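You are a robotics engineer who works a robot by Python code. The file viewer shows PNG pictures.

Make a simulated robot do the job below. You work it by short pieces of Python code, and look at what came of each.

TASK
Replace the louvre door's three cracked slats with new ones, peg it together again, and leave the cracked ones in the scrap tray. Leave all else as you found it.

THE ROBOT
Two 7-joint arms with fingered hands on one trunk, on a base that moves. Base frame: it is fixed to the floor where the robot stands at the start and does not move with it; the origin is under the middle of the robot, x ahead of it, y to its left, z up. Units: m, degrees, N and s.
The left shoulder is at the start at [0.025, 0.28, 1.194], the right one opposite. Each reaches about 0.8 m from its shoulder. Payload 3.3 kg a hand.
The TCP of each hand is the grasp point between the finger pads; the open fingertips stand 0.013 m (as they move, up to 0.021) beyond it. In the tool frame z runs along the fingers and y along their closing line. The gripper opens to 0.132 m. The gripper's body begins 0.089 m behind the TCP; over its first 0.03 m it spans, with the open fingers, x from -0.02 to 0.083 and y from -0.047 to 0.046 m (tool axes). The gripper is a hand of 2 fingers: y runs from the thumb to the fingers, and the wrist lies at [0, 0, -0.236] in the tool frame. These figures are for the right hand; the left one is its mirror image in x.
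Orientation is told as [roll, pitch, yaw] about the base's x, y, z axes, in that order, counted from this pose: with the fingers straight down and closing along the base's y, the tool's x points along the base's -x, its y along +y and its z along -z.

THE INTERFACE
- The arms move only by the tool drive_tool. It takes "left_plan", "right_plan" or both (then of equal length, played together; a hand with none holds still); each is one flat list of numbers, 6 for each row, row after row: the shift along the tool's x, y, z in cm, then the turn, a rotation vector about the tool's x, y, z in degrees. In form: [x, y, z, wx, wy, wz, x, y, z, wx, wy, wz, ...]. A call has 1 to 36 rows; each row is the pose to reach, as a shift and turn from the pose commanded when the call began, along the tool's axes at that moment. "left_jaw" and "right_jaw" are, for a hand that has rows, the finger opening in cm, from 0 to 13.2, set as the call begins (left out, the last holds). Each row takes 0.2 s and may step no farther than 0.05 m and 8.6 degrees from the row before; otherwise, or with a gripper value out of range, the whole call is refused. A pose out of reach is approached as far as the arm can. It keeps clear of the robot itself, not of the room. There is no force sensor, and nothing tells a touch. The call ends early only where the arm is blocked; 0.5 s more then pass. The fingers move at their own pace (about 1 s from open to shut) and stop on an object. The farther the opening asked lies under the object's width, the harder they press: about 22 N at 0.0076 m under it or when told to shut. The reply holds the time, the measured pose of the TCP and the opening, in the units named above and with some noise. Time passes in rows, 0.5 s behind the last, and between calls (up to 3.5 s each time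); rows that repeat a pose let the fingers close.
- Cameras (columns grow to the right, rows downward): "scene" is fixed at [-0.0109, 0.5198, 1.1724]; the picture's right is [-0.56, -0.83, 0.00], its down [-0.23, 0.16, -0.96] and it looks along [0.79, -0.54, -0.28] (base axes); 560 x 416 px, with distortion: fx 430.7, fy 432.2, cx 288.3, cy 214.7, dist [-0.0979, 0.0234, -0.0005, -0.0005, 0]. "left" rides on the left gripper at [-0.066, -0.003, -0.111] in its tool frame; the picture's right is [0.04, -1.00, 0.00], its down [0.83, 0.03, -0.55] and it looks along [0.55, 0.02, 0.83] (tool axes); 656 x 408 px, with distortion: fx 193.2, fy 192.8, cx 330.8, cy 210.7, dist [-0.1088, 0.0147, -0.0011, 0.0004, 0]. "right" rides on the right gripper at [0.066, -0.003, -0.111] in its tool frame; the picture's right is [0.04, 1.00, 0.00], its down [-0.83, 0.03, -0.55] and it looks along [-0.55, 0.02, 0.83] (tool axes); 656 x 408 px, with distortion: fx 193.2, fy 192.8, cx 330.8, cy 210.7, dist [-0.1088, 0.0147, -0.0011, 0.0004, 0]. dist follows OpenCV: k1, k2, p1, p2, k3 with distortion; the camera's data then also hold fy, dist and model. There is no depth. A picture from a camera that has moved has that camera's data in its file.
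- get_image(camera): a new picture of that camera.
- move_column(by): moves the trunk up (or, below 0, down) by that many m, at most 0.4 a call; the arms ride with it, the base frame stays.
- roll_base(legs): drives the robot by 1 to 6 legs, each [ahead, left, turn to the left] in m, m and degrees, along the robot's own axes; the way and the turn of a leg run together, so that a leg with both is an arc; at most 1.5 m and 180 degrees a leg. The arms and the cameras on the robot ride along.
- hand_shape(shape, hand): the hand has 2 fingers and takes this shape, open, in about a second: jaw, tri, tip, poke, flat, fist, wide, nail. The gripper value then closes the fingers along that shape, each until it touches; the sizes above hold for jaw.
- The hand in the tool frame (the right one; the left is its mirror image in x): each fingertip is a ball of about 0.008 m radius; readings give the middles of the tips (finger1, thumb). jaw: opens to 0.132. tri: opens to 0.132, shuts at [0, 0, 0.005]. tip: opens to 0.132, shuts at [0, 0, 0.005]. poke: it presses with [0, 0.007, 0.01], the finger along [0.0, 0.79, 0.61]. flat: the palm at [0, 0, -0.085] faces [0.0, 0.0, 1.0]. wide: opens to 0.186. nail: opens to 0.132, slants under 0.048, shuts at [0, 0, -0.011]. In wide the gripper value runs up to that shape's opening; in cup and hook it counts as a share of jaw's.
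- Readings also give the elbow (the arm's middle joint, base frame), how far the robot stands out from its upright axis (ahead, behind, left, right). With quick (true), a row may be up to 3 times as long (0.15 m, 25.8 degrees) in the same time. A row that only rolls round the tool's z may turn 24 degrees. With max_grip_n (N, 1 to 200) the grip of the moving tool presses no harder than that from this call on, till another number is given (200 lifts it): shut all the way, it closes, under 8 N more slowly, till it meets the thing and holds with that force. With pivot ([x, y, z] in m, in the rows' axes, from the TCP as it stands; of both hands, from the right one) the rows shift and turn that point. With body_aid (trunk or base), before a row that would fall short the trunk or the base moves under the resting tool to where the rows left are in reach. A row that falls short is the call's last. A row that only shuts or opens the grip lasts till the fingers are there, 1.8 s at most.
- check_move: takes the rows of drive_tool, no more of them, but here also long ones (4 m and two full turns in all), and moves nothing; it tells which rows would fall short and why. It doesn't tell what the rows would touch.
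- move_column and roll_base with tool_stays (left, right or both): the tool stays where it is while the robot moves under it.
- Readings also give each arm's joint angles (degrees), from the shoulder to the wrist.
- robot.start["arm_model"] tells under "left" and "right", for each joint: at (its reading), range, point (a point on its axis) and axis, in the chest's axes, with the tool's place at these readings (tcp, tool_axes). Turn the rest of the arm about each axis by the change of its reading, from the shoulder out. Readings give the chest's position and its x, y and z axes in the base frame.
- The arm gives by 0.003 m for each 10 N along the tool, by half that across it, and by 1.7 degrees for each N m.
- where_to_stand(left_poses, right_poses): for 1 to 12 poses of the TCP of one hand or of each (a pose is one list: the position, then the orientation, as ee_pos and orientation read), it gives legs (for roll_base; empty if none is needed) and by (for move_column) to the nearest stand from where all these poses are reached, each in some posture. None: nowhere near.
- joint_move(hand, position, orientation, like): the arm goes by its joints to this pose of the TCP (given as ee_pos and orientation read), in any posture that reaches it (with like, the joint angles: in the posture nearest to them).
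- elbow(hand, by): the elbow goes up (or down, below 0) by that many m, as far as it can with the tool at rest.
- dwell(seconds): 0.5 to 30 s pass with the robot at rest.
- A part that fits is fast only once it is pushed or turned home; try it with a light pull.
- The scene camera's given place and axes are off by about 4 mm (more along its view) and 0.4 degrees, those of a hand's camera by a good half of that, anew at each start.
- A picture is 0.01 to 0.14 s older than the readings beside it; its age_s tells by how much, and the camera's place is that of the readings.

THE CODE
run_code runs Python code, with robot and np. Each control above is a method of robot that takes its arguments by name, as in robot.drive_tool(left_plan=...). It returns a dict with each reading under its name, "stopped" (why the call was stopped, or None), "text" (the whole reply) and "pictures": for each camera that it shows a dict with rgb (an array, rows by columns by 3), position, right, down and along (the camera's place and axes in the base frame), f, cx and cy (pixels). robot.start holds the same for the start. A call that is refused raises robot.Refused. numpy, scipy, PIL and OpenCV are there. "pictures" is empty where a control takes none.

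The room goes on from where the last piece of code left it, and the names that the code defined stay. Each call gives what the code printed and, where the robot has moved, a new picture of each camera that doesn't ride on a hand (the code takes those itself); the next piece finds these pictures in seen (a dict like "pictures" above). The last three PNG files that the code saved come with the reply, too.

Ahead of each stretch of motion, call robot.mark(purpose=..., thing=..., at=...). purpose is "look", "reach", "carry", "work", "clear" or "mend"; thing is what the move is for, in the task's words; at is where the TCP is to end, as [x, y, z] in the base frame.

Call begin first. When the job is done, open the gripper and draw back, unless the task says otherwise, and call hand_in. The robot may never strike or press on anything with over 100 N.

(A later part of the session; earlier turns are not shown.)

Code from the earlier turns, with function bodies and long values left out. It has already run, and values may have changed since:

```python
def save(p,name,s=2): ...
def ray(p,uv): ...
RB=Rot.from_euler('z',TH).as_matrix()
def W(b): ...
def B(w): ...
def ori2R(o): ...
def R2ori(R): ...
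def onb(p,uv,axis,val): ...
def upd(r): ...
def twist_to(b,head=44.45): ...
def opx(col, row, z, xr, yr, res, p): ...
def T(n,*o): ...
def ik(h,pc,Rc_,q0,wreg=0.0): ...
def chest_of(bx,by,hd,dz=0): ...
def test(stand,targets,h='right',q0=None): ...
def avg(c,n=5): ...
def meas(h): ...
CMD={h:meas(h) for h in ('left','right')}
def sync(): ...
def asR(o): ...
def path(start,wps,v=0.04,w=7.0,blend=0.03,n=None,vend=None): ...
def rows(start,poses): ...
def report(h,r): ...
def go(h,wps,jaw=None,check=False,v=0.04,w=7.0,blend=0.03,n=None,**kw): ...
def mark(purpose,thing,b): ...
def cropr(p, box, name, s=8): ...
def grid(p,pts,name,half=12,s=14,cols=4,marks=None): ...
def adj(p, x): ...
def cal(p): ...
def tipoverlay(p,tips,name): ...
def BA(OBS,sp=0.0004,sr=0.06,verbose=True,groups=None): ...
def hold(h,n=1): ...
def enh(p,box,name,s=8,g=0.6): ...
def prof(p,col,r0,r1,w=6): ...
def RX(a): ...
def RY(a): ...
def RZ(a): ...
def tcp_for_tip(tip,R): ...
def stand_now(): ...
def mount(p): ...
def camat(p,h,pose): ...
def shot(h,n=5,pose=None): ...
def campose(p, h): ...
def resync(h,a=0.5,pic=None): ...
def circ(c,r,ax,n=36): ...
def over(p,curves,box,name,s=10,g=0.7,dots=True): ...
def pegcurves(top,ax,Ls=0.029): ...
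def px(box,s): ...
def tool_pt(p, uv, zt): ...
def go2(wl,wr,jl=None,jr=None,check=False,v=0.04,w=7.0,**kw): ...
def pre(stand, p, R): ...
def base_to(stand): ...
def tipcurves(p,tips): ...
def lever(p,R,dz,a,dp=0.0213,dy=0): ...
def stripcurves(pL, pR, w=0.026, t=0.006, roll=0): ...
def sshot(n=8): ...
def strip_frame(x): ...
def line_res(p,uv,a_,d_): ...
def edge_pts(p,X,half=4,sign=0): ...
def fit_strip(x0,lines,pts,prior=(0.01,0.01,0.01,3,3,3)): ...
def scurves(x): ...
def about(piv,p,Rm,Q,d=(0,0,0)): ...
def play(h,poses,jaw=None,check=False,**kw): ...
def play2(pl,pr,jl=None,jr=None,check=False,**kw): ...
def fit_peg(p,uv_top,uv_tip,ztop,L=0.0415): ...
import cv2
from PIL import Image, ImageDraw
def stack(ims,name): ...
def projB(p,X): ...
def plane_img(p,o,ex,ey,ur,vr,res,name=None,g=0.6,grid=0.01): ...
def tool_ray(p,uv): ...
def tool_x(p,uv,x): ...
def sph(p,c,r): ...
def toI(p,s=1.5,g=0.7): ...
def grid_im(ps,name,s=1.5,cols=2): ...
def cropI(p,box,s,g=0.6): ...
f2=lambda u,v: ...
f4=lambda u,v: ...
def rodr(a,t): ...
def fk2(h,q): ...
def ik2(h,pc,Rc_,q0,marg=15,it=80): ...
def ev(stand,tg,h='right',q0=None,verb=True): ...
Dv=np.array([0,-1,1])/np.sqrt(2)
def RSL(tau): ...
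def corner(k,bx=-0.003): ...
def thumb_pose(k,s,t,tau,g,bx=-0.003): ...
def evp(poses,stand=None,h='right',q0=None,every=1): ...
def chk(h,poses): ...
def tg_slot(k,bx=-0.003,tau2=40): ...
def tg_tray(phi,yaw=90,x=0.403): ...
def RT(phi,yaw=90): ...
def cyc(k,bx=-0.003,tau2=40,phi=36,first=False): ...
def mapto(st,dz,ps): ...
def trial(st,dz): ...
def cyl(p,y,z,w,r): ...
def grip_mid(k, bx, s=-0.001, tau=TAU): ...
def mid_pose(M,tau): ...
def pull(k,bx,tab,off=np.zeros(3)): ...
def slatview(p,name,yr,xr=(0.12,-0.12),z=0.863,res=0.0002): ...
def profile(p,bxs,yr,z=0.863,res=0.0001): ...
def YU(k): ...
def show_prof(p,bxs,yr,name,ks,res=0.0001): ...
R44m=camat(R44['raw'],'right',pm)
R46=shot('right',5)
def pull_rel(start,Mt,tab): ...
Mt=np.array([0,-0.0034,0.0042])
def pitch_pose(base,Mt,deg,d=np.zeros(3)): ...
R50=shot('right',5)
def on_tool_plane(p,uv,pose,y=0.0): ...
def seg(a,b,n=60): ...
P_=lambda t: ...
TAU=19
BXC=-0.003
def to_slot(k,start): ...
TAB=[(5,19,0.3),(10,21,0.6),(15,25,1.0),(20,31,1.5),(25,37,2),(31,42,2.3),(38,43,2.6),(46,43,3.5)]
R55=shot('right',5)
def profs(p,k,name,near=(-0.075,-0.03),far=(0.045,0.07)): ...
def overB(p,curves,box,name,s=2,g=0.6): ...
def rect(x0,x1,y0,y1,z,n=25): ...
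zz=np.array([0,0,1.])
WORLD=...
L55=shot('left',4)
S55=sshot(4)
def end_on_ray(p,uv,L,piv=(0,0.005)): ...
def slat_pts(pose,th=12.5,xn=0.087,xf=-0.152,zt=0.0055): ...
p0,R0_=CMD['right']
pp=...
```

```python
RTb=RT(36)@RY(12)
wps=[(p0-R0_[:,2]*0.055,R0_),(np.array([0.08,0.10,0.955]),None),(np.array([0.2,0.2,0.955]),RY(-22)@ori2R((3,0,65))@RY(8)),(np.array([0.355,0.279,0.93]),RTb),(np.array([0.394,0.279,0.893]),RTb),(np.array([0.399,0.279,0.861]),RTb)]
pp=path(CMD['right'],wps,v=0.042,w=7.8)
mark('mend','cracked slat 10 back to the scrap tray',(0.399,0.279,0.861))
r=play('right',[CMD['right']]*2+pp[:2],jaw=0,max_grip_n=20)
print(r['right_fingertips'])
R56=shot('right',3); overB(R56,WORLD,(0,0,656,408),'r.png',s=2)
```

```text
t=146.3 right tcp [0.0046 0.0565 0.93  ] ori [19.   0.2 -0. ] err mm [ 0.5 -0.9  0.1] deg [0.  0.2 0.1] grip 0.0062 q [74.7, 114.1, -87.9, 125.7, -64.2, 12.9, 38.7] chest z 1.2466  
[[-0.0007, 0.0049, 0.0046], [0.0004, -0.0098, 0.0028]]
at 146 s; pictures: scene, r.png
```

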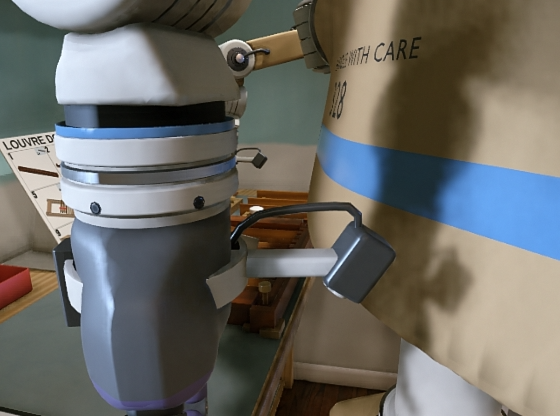

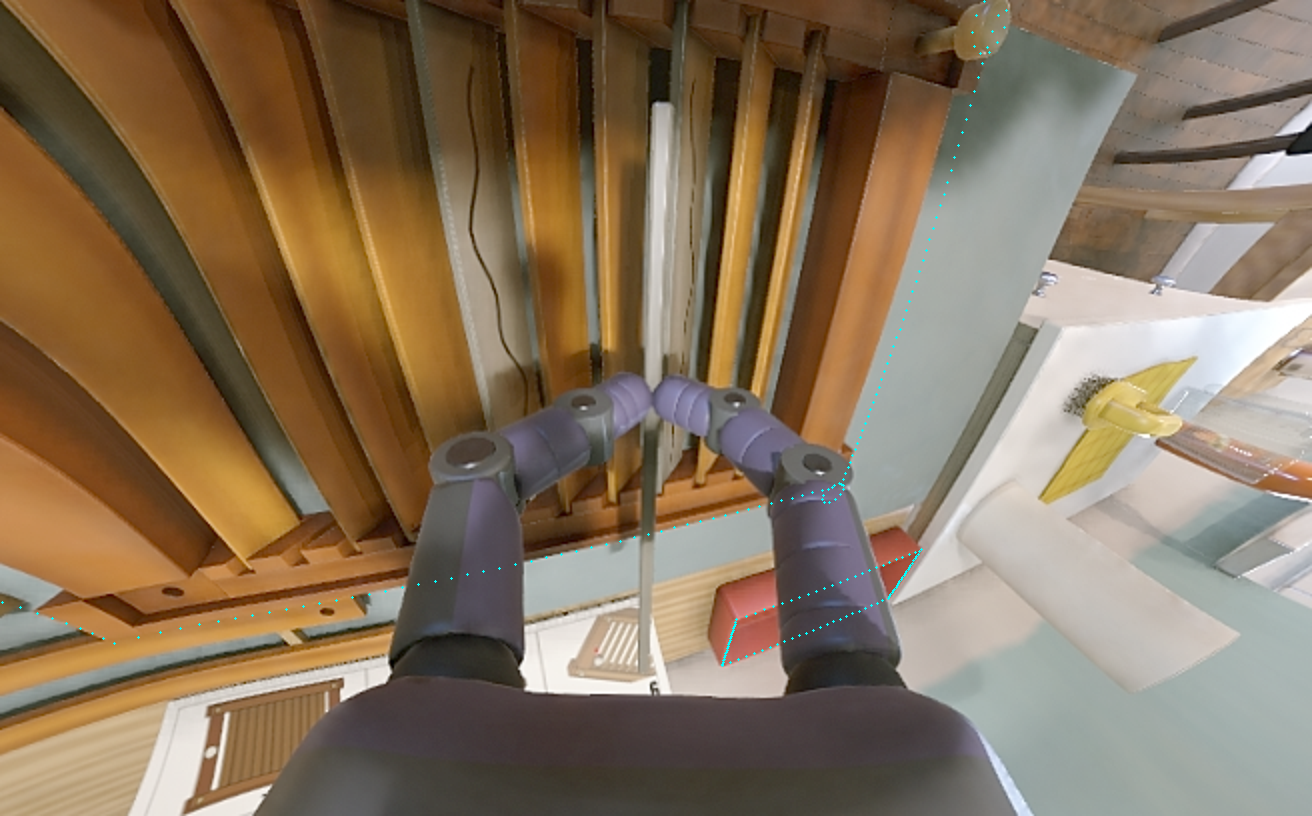

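```python
r=play('right',pp[2:])
print(r['right_fingertips'])
R57=shot('right',2)
mark('clear','cracked slat 10 in the scrap tray',(0.375,0.279,0.905))
r=play('right',[CMD['right']]*2+[(np.array([0.392,0.279,0.877]),RTb),(np.array([0.375,0.277,0.905]),RTb)],jaw=2.0)
print(r['right_fingertips'])
R58=shot('right',3); grid_im([R57,R58],'r.png')
```

```text
t=150.9 right tcp [0.4021 0.2811 0.8592] ori [-36.5   9.8  82.7] err mm [ 3.1  2.1 -1.8] deg [-0.1  0.1 -0.1] grip 0.0067 q [78.2, 6.2, -144.3, 14.7, -45.1, 9.2, -24.8] chest z 1.2453  
[[-0.0006, 0.0058, 0.0043], [0.0004, -0.0098, 0.0028]]
t=153.5 right tcp [0.3746 0.2766 0.9051] ori [-36.5   9.8  82.8] err mm [-0.4 -0.4  0.1] deg [-0.1  0.1 -0. ] grip 0.0205 q [91.7, 21.9, -125.5, 52.0, -55.8, -16.0, -24.4] chest z 1.2494  
[[0.0006, 0.0188, 0.0045], [-0.0001, -0.0185, 0.0055]]
at 154 s; pictures: scene, r.png
```

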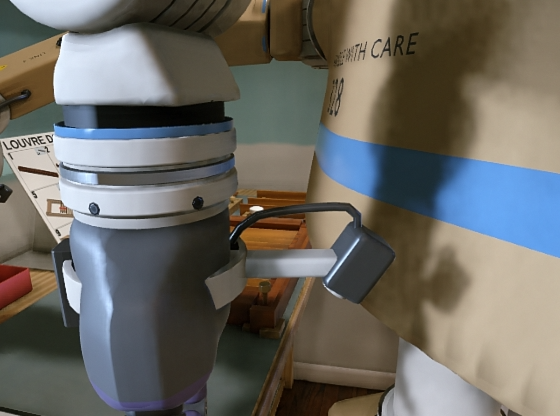

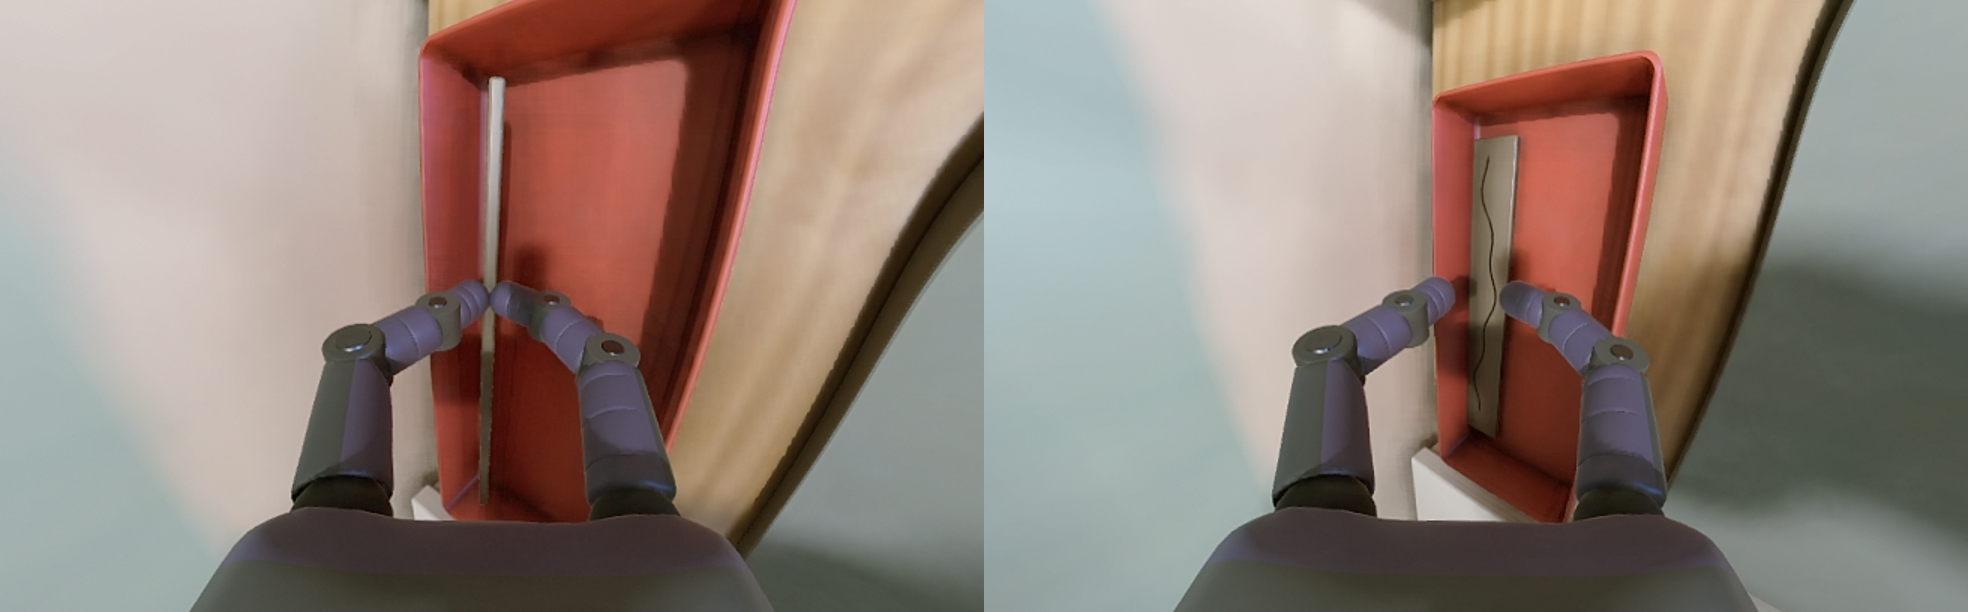

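```python
GO=0.009
def to_slot(k,start):
    hv=thumb_pose(k,0.027,-0.0075,TAU,GO-0.0008,BXC)
    wps=[(np.array([0.17,(0.2+hv[0][1])/2+0.03,0.935]),RY(-15)@ori2R((10,0,45))),(hv[0]+np.array([0.012,0,0.022]),hv[1]),hv]
    return path(start,wps,v=0.042,w=7.8),hv
pp,hv=to_slot(3,CMD['right']); print(len(pp))
gp=thumb_pose(3,-0.0045,-0.0075,TAU,GO-0.0008,BXC)
print(chk('right',pp+[gp]+pull_rel(gp,Mt,TAB)))
for p,R in pp: print(np.round(p,3),np.round(R2ori(R),0))
```

```text
16
every row is in reach
[0.361 0.269 0.907] [-35.   8.  81.]
[0.335 0.255 0.911] [-31.   4.  77.]
[0.307 0.24  0.915] [-26.   0.  72.]
[0.279 0.224 0.919] [-21.  -3.  67.]
[0.25  0.209 0.923] [-16.  -5.  62.]
[0.222 0.193 0.927] [-11.  -8.  57.]
[0.194 0.178 0.932] [ -5. -10.  51.]
[0.167 0.163 0.933] [ -0. -10.  45.]
[0.141 0.148 0.929] [  3. -10.  37.]
[0.117 0.133 0.925] [ 7. -9. 30.]
[0.092 0.119 0.92 ] [10. -7. 23.]
[0.068 0.104 0.915] [13. -6. 16.]
[0.043 0.089 0.91 ] [16. -3.  9.]
[0.014 0.073 0.903] [18. -1.  2.]
[0.003 0.069 0.892] [19.  0. -0.]
[-0.003  0.069  0.882] [19.  0. -0.]
at 154 s; pictures: scene
```

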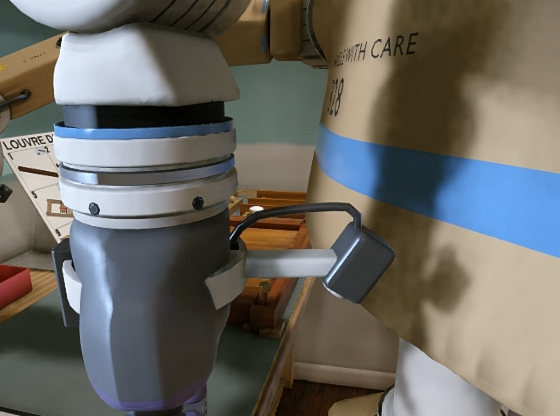

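```python
mark('reach','cracked slat 3',gp[0])
r=play('right',pp,jaw=GO*100)
print(r['right_fingertips'])
R59=shot('right',6)
cp=campose(R59['raw'],'right'); print(cp[0]-CMD['right'][0])
profs(R59,3,'a.png')
cs=[sph(R59,CMD['right'][0]+CMD['right'][1]@np.array(t),rr) for t,rr in (((0,0.0122,0.0047),0.008),((0,-0.0131,0.0047),0.0085))]
over(R59,cs,(280,170,400,230),'c.png',s=12,g=0.6)
save(R59,'r.png',2)
```

```text
t=157.2 right tcp [-0.004   0.0681  0.8834] ori [19.   0.2 -0. ] err mm [-1.1 -1.2  1.6] deg [0.  0.2 0.1] grip 0.0081 q [95.0, 113.0, -111.9, 124.1, -64.9, 4.2, 35.3] chest z 1.2459  
[[-0.0012, 0.012, 0.0056], [-0.0001, -0.0134, 0.004]]
[-0.0017 -0.0006  0.0022]
at 157 s; pictures: scene, a.png, c.png, r.png
```

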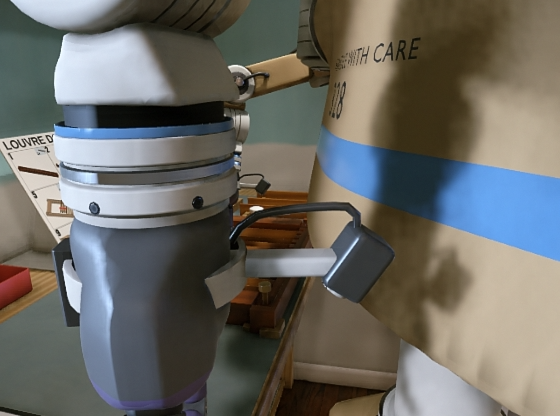

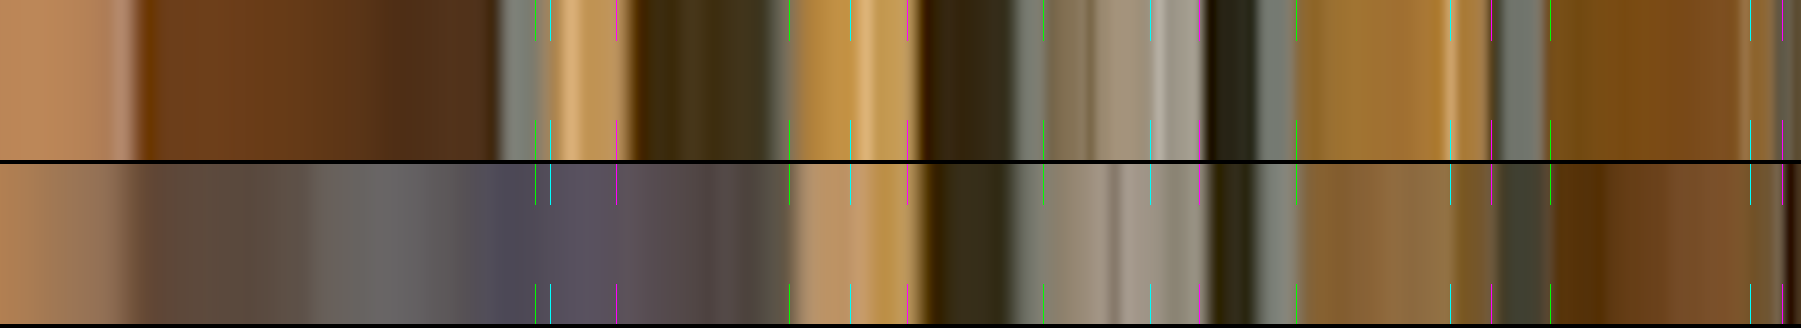

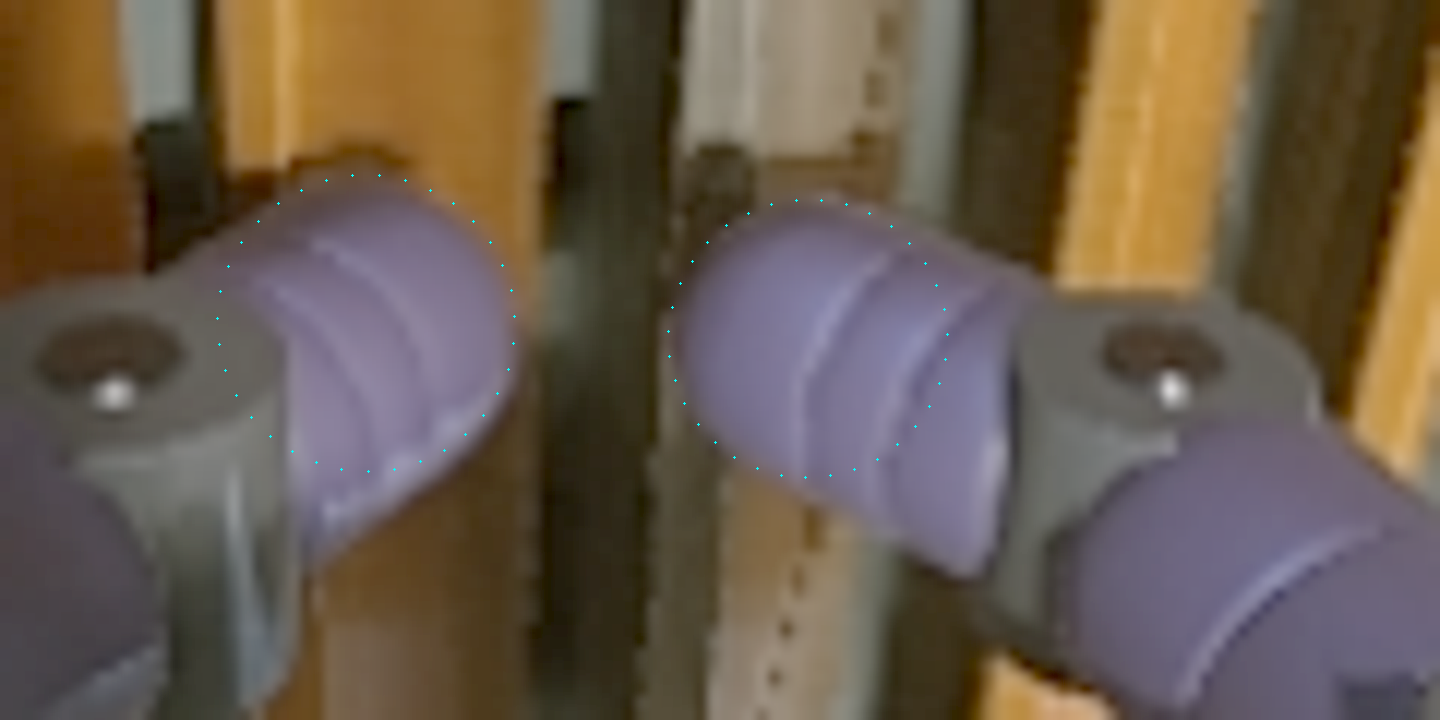

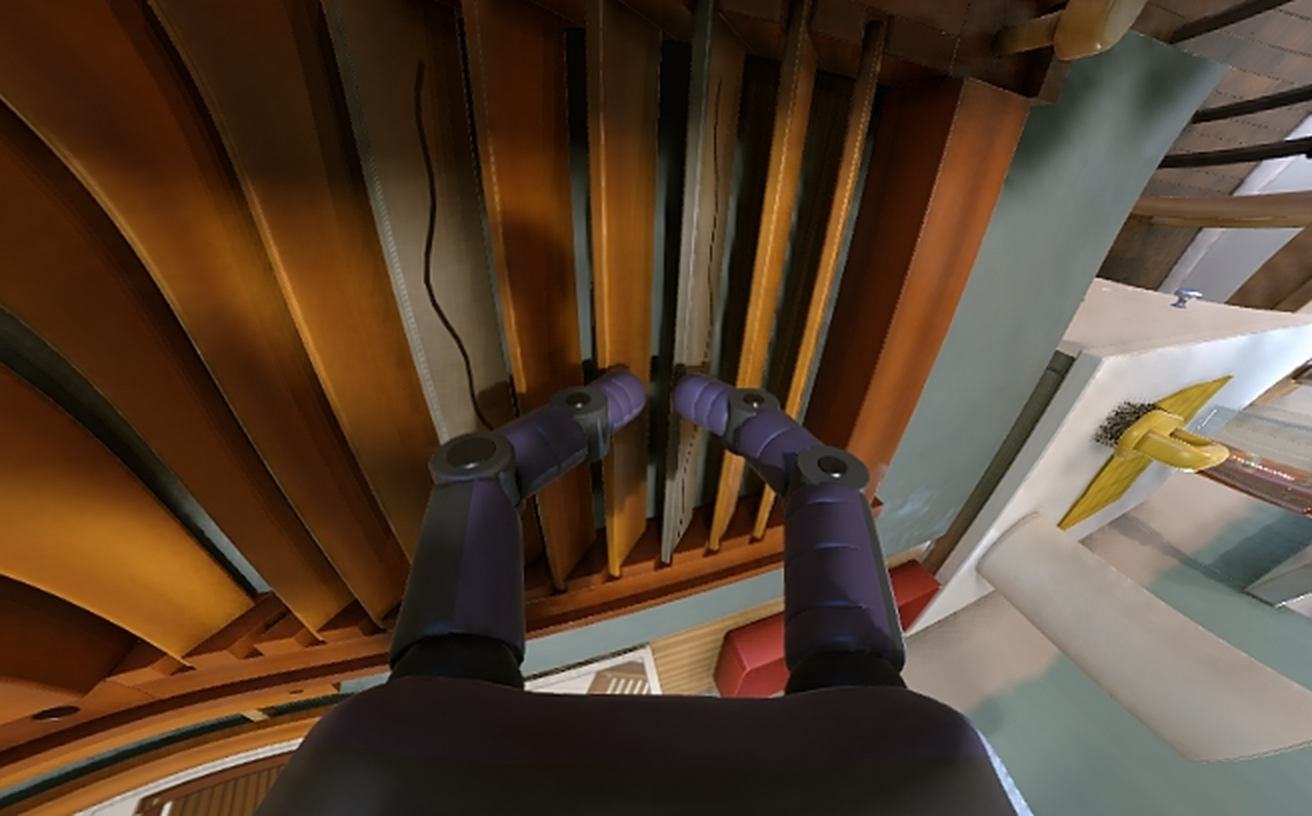

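```python
def fit_yz(p,ks,bxs,verbose=True):
    # offsets of the slats' lower top corners -> (dy,dz) of the hand against the pose of the picture
    cam=B(np.array(p['position'])); A=[];b=[]
    for k in ks:
        y,z=YU(k)-0.00354,0.85946; tn=(y-cam[1])/(cam[2]-z); yy=cam[1]+tn*(cam[2]-0.863)
        ys,pf=profile(p,bxs,(yy-0.0035,yy+0.0035)); g=np.gradient(cv2.GaussianBlur((pf.mean(1)/255)[:,None]**0.6,(1,0),sigmaX=0,sigmaY=3)[:,0] if False else np.convolve((np.clip(pf.mean(1),0,255)/255)**0.6,np.ones(5)/5,'same'))
        g[:4]=0; g[-4:]=0; i=np.argmax(g); off=ys[i]-yy; A.append([-1,-tn]); b.append(off)
    A=np.array(A); b=np.array(b); x=np.linalg.lstsq(A,b,rcond=None)[0]
    if verbose: print('offs',np.round(b*1000,1),'res',np.round((b-A@x)*1000,1),'dy,dz mm',np.round(x*1000,2))
    return x
x=fit_yz(R59,[1,2,3,4],np.arange(-0.075,-0.03,0.002)); fit_yz(R44m,[7,8,9,10,11],np.arange(-0.1,-0.05,0.002)); fit_yz(R46,[7,8,9,10,11],np.arange(-0.1,-0.06,0.002))
CMD['right']=(CMD['right'][0]+np.array([-0.001,-0.0007,0.002]),CMD['right'][1])
ps=[thumb_pose(3,s,-0.0075,TAU,GO-0.0008,BXC) for s in (0.018,0.009,0.002,-0.002,-0.0045)]
r=play('right',ps)
print(r['right_fingertips'])
R60=shot('right',5)
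cp=campose(R60['raw'],'right'); print(cp[0]-CMD['right'][0])
fit_yz(R60,[1,2,3,4],np.arange(-0.075,-0.035,0.002))
profs(R60,3,'a.png',near=(-0.075,-0.035))
enh(R60,(250,150,430,260),'c.png',s=9,g=0.6)
```

```text
offs [-1.2 -0.9 -0.4  0.4] res [ 0.1 -0.1 -0.1  0.1] dy,dz mm [-0.64  2.24]
offs [0.2 0.  0.  0.2 0.5] res [ 0.2 -0.1 -0.2 -0.1  0.2] dy,dz mm [-0.38  0.34]
offs [-2.2  0.3  0.3  1.2  1.6] res [-0.7  0.9  0.1  0.1 -0.3] dy,dz mm [-1.79  3.04]
t=158.7 right tcp [-0.0038  0.0899  0.863 ] ori [18.1  0.2 -0.1] err mm [-0.9 -1.7  3.5] deg [-0.9  0.2  0.1] grip 0.0076 q [94.5, 107.6, -118.8, 124.8, -57.7, -1.1, 39.0] chest z 1.2467  
[[-0.0012, 0.012, 0.0056], [-0.0001, -0.0134, 0.004]]
[ 0.0004 -0.0014  0.0033]
offs [-0.3 -0.3  0.8  1.2] res [ 0.2 -0.4  0.2  0. ] dy,dz mm [-1.16  1.96]
at 159 s; pictures: scene, a.png, c.png
```

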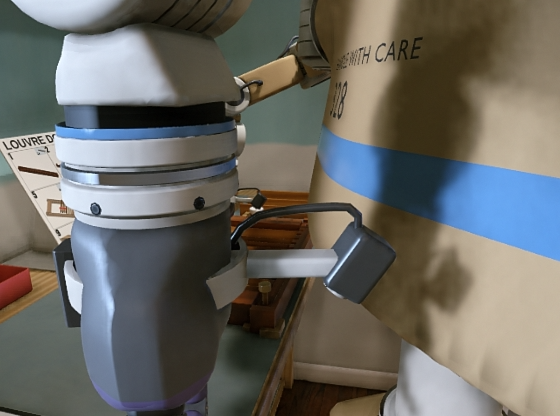

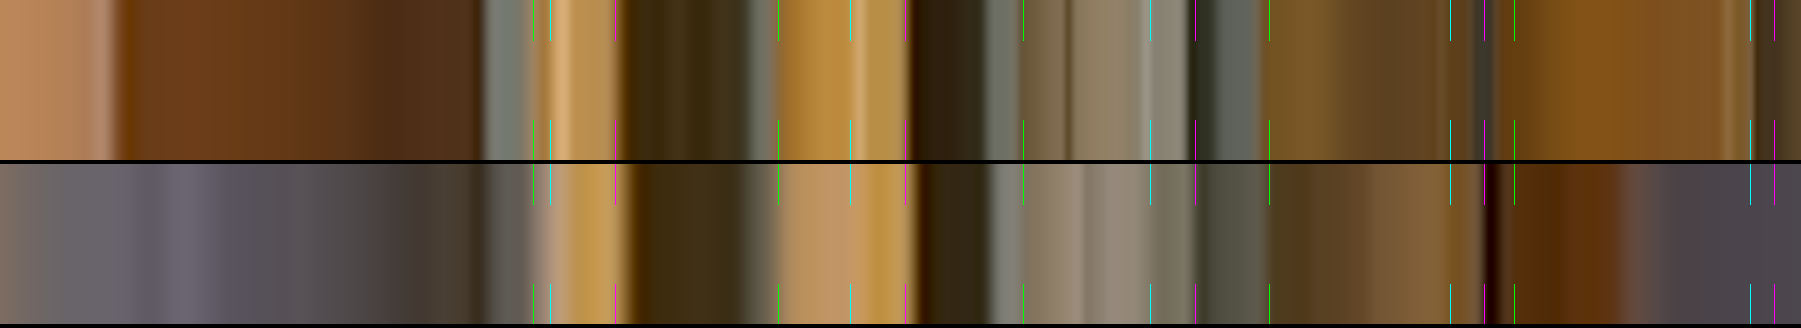

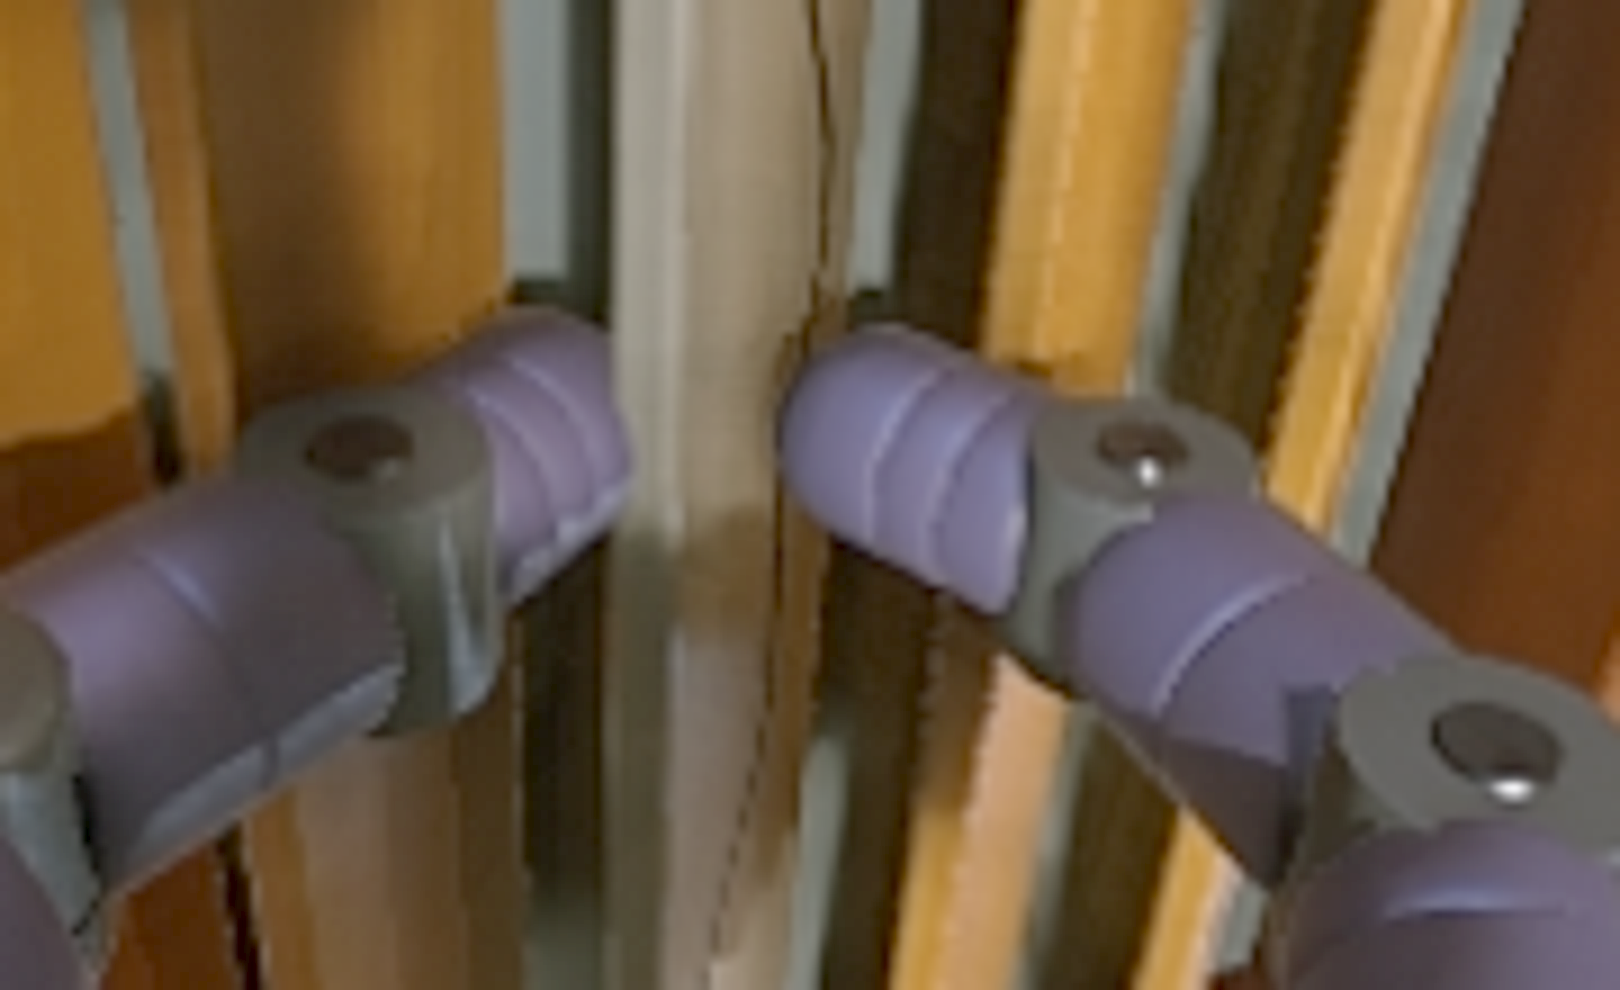

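```python
p1=thumb_pose(3,-0.0055,-0.0075,17,GO-0.0008,BXC)
r=play('right',[p1]*4,jaw=0,max_grip_n=8)
print(r['right_fingertips'])
R61=shot('right',5)
cp=campose(R61['raw'],'right'); print(cp[0]-CMD['right'][0])
fit_yz(R61,[1,2,3,4],np.arange(-0.075,-0.035,0.002))
enh(R61,(250,150,430,260),'c.png',s=9,g=0.6)
```

```text
t=159.8 right tcp [-0.0028  0.0911  0.8596] ori [16.6 -0.2 -0. ] err mm [ 0.2 -1.5  1.2] deg [-0.4 -0.2  0.1] grip 0.0062 q [94.3, 106.3, -119.3, 126.0, -57.8, -3.6, 41.1] chest z 1.2466  
[[-0.0001, 0.0073, 0.005], [-0.0001, -0.0127, 0.0039]]
[ 0.0003 -0.0021  0.0022]
offs [-0.5 -0.5  0.2  0.2] res [ 0.1 -0.2  0.2 -0.1] dy,dz mm [-0.21  0.98]
at 160 s; pictures: scene, c.png
```

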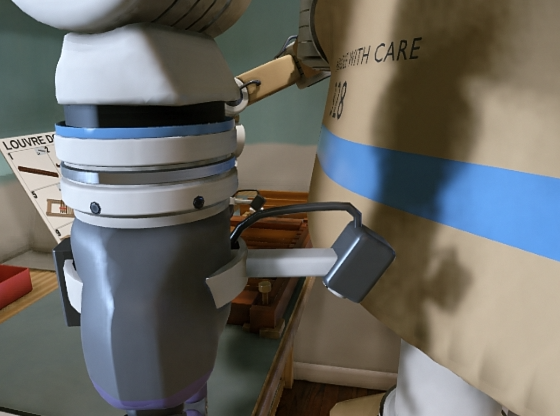

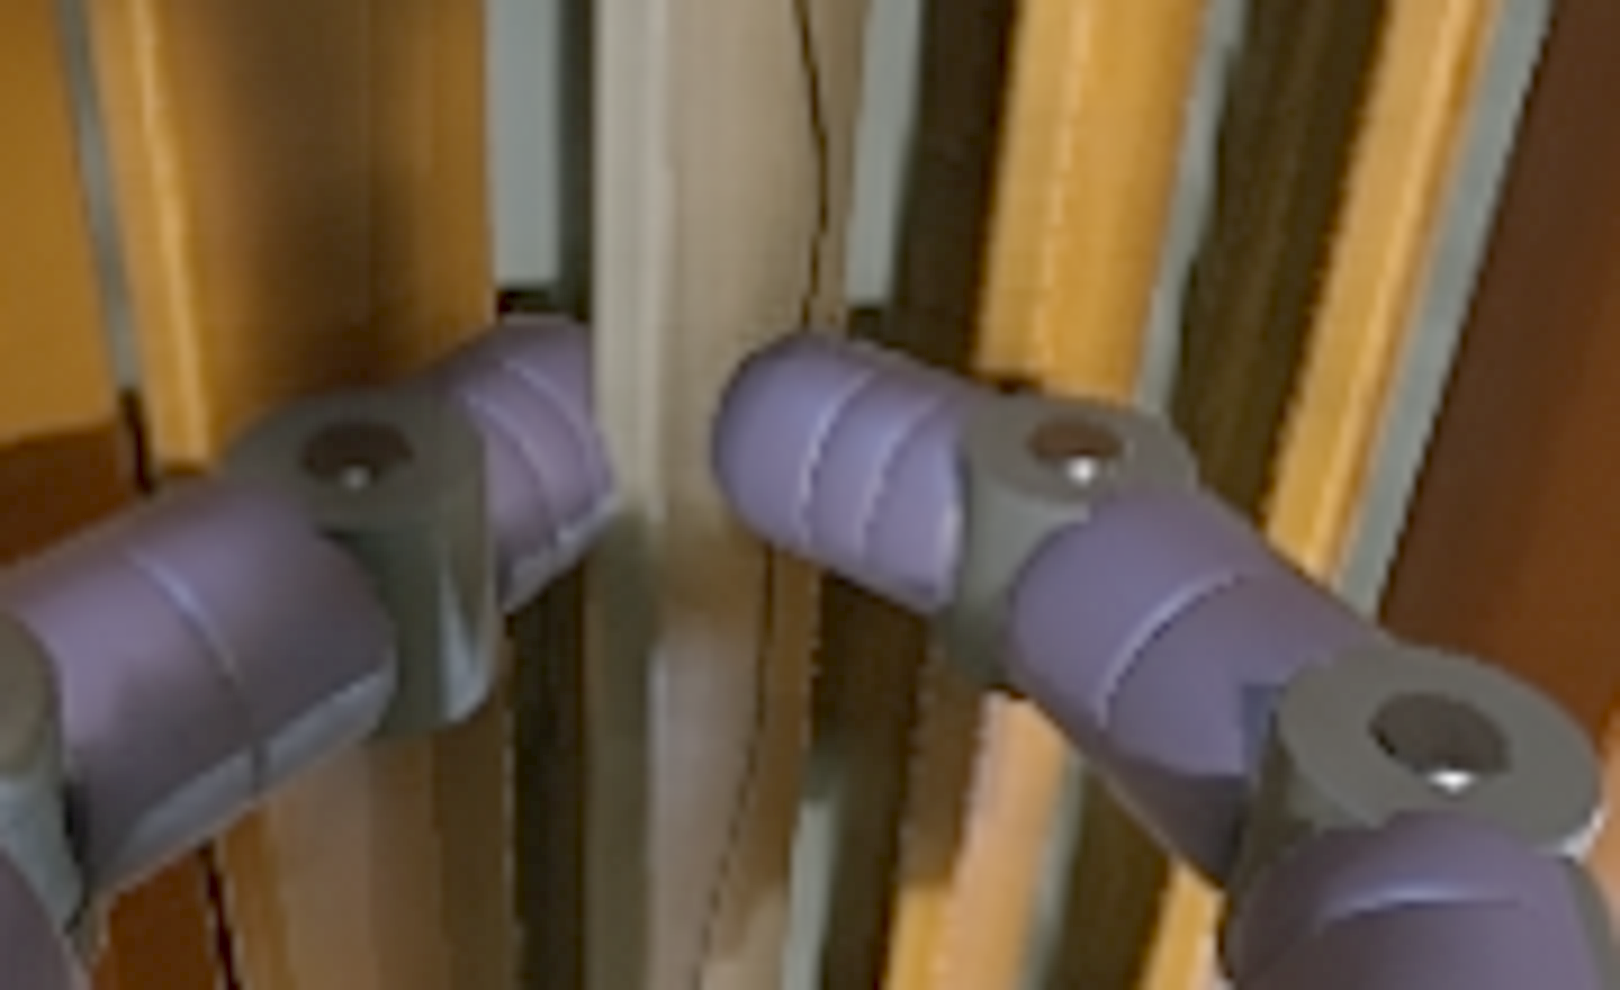

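```python
G0=CMD['right']; Mt=np.array([0,-0.0027,0.0045])
mark('work','cracked slat 3 out of its slots',pull_rel(G0,Mt,[(46,43,3.5)])[0][0])
r=play('right',pull_rel(G0,Mt,[(6,17,0.4),(12,19,0.8),(17,22,1.1),(22,27,1.5)]))
print(r['right_fingertips'])
R62=shot('right',4)
cp=campose(R62['raw'],'right'); print(cp[0]-CMD['right'][0])
save(R62,'r.png',2); profs(R62,3,'a.png',near=(-0.075,-0.035))
enh(R62,(250,150,430,260),'c.png',s=9,g=0.6)
```

```text
t=161.1 right tcp [-0.0029  0.0766  0.8745] ori [27.1  0.1 -0.2] err mm [ 0.  -0.6 -0.7] deg [ 0.1  0.1 -0.1] grip 0.0055 q [94.2, 114.2, -115.9, 118.5, -57.5, 12.0, 28.7] chest z 1.2432  
[[0.0005, 0.0068, 0.0047], [-0.0001, -0.0127, 0.0039]]
[ 0.0006 -0.0005 -0.0014]
at 161 s; pictures: scene, r.png, a.png, c.png
```

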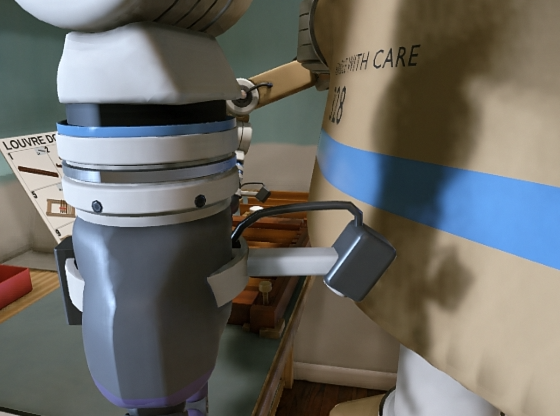

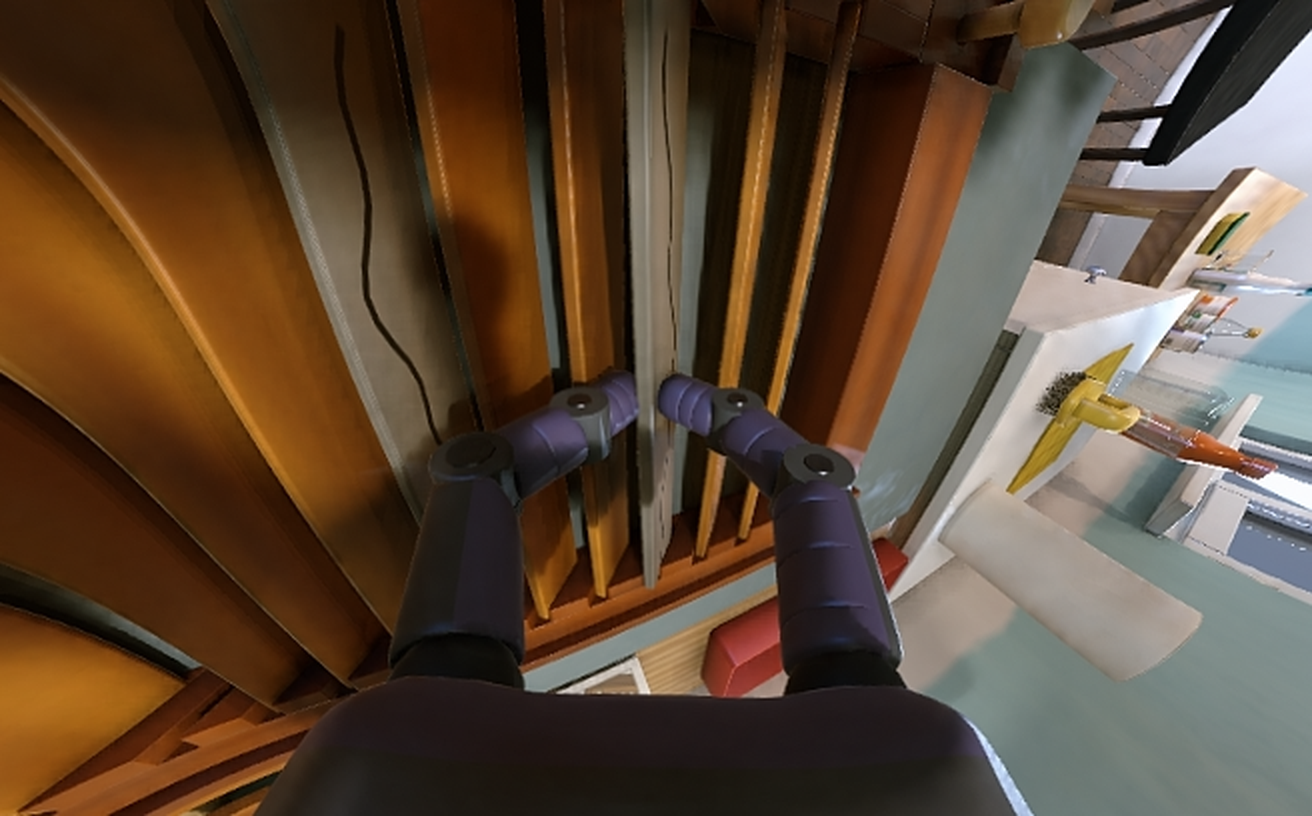

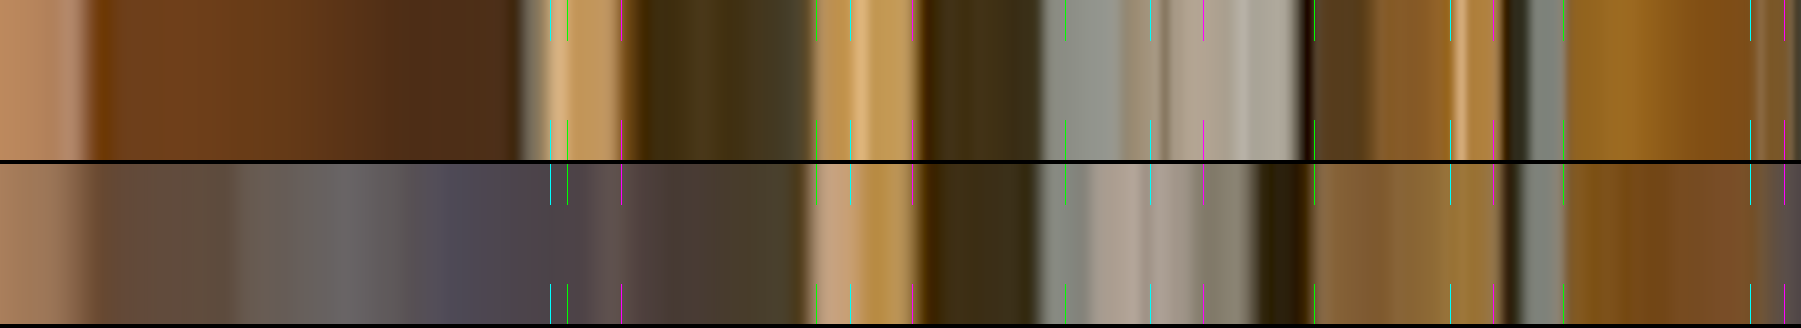

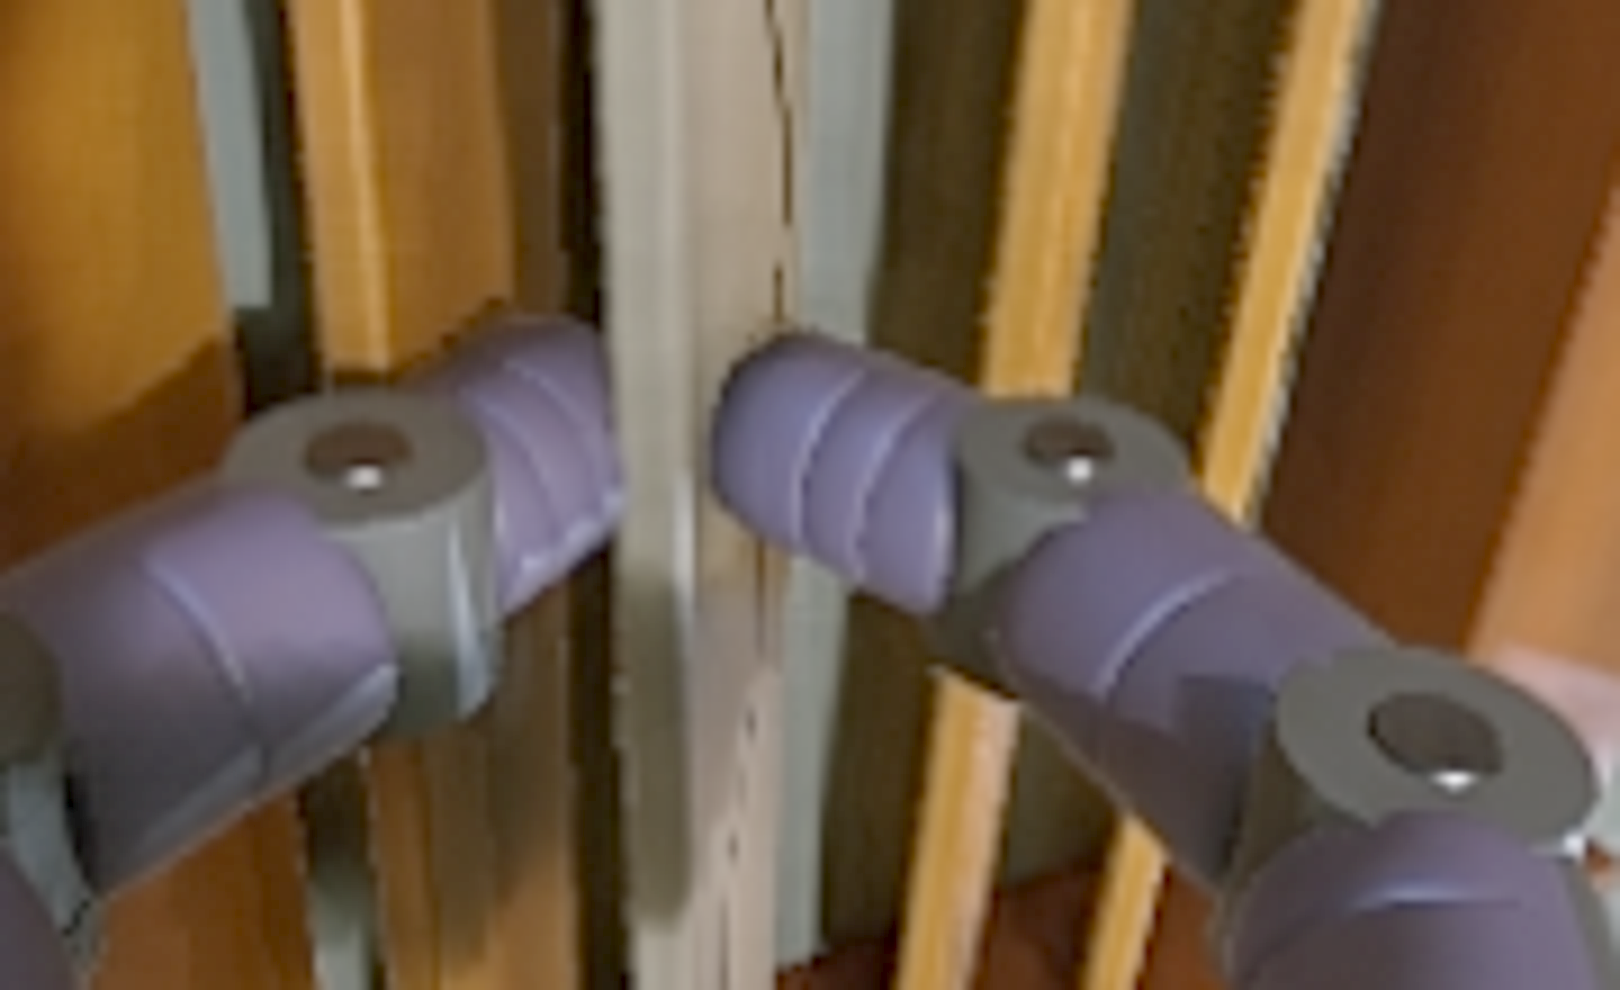

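```python
ps=pull_rel(G0,Mt,[(27,34,2.0),(33,40,2.4),(39,43,2.6),(45,43,2.8)])
Lv=np.array([-1,0,0])*np.cos(np.radians(12))+Dv*np.sin(np.radians(12))
ps+=[(ps[-1][0]+0.007*Lv+0.002*Dv,ps[-1][1]),(ps[-1][0]+0.013*Lv+0.005*Dv,ps[-1][1])]
print(chk('right',ps))
r=play('right',ps)
print(r['right_fingertips'])
R63=shot('right',4)
save(R63,'r.png',2)
L63=shot('left',3); S63=sshot(3); stack([cropI(L63,(0,120,200,300),4),cropI(S63,(220,170,330,300),5)],'l.png')
```

```text
every row is in reach
t=162.7 right tcp [-0.0163  0.0554  0.8979] ori [42.8  0.3 -0. ] err mm [-0.6  0.4  0.2] deg [-0.2  0.3  0.1] grip 0.0054 q [93.6, 119.0, -117.7, 104.1, -57.6, 34.9, 12.0] chest z 1.2443  
[[0.0004, 0.006, 0.0043], [-0.0001, -0.0127, 0.0039]]
at 163 s; pictures: scene, r.png, l.png
```

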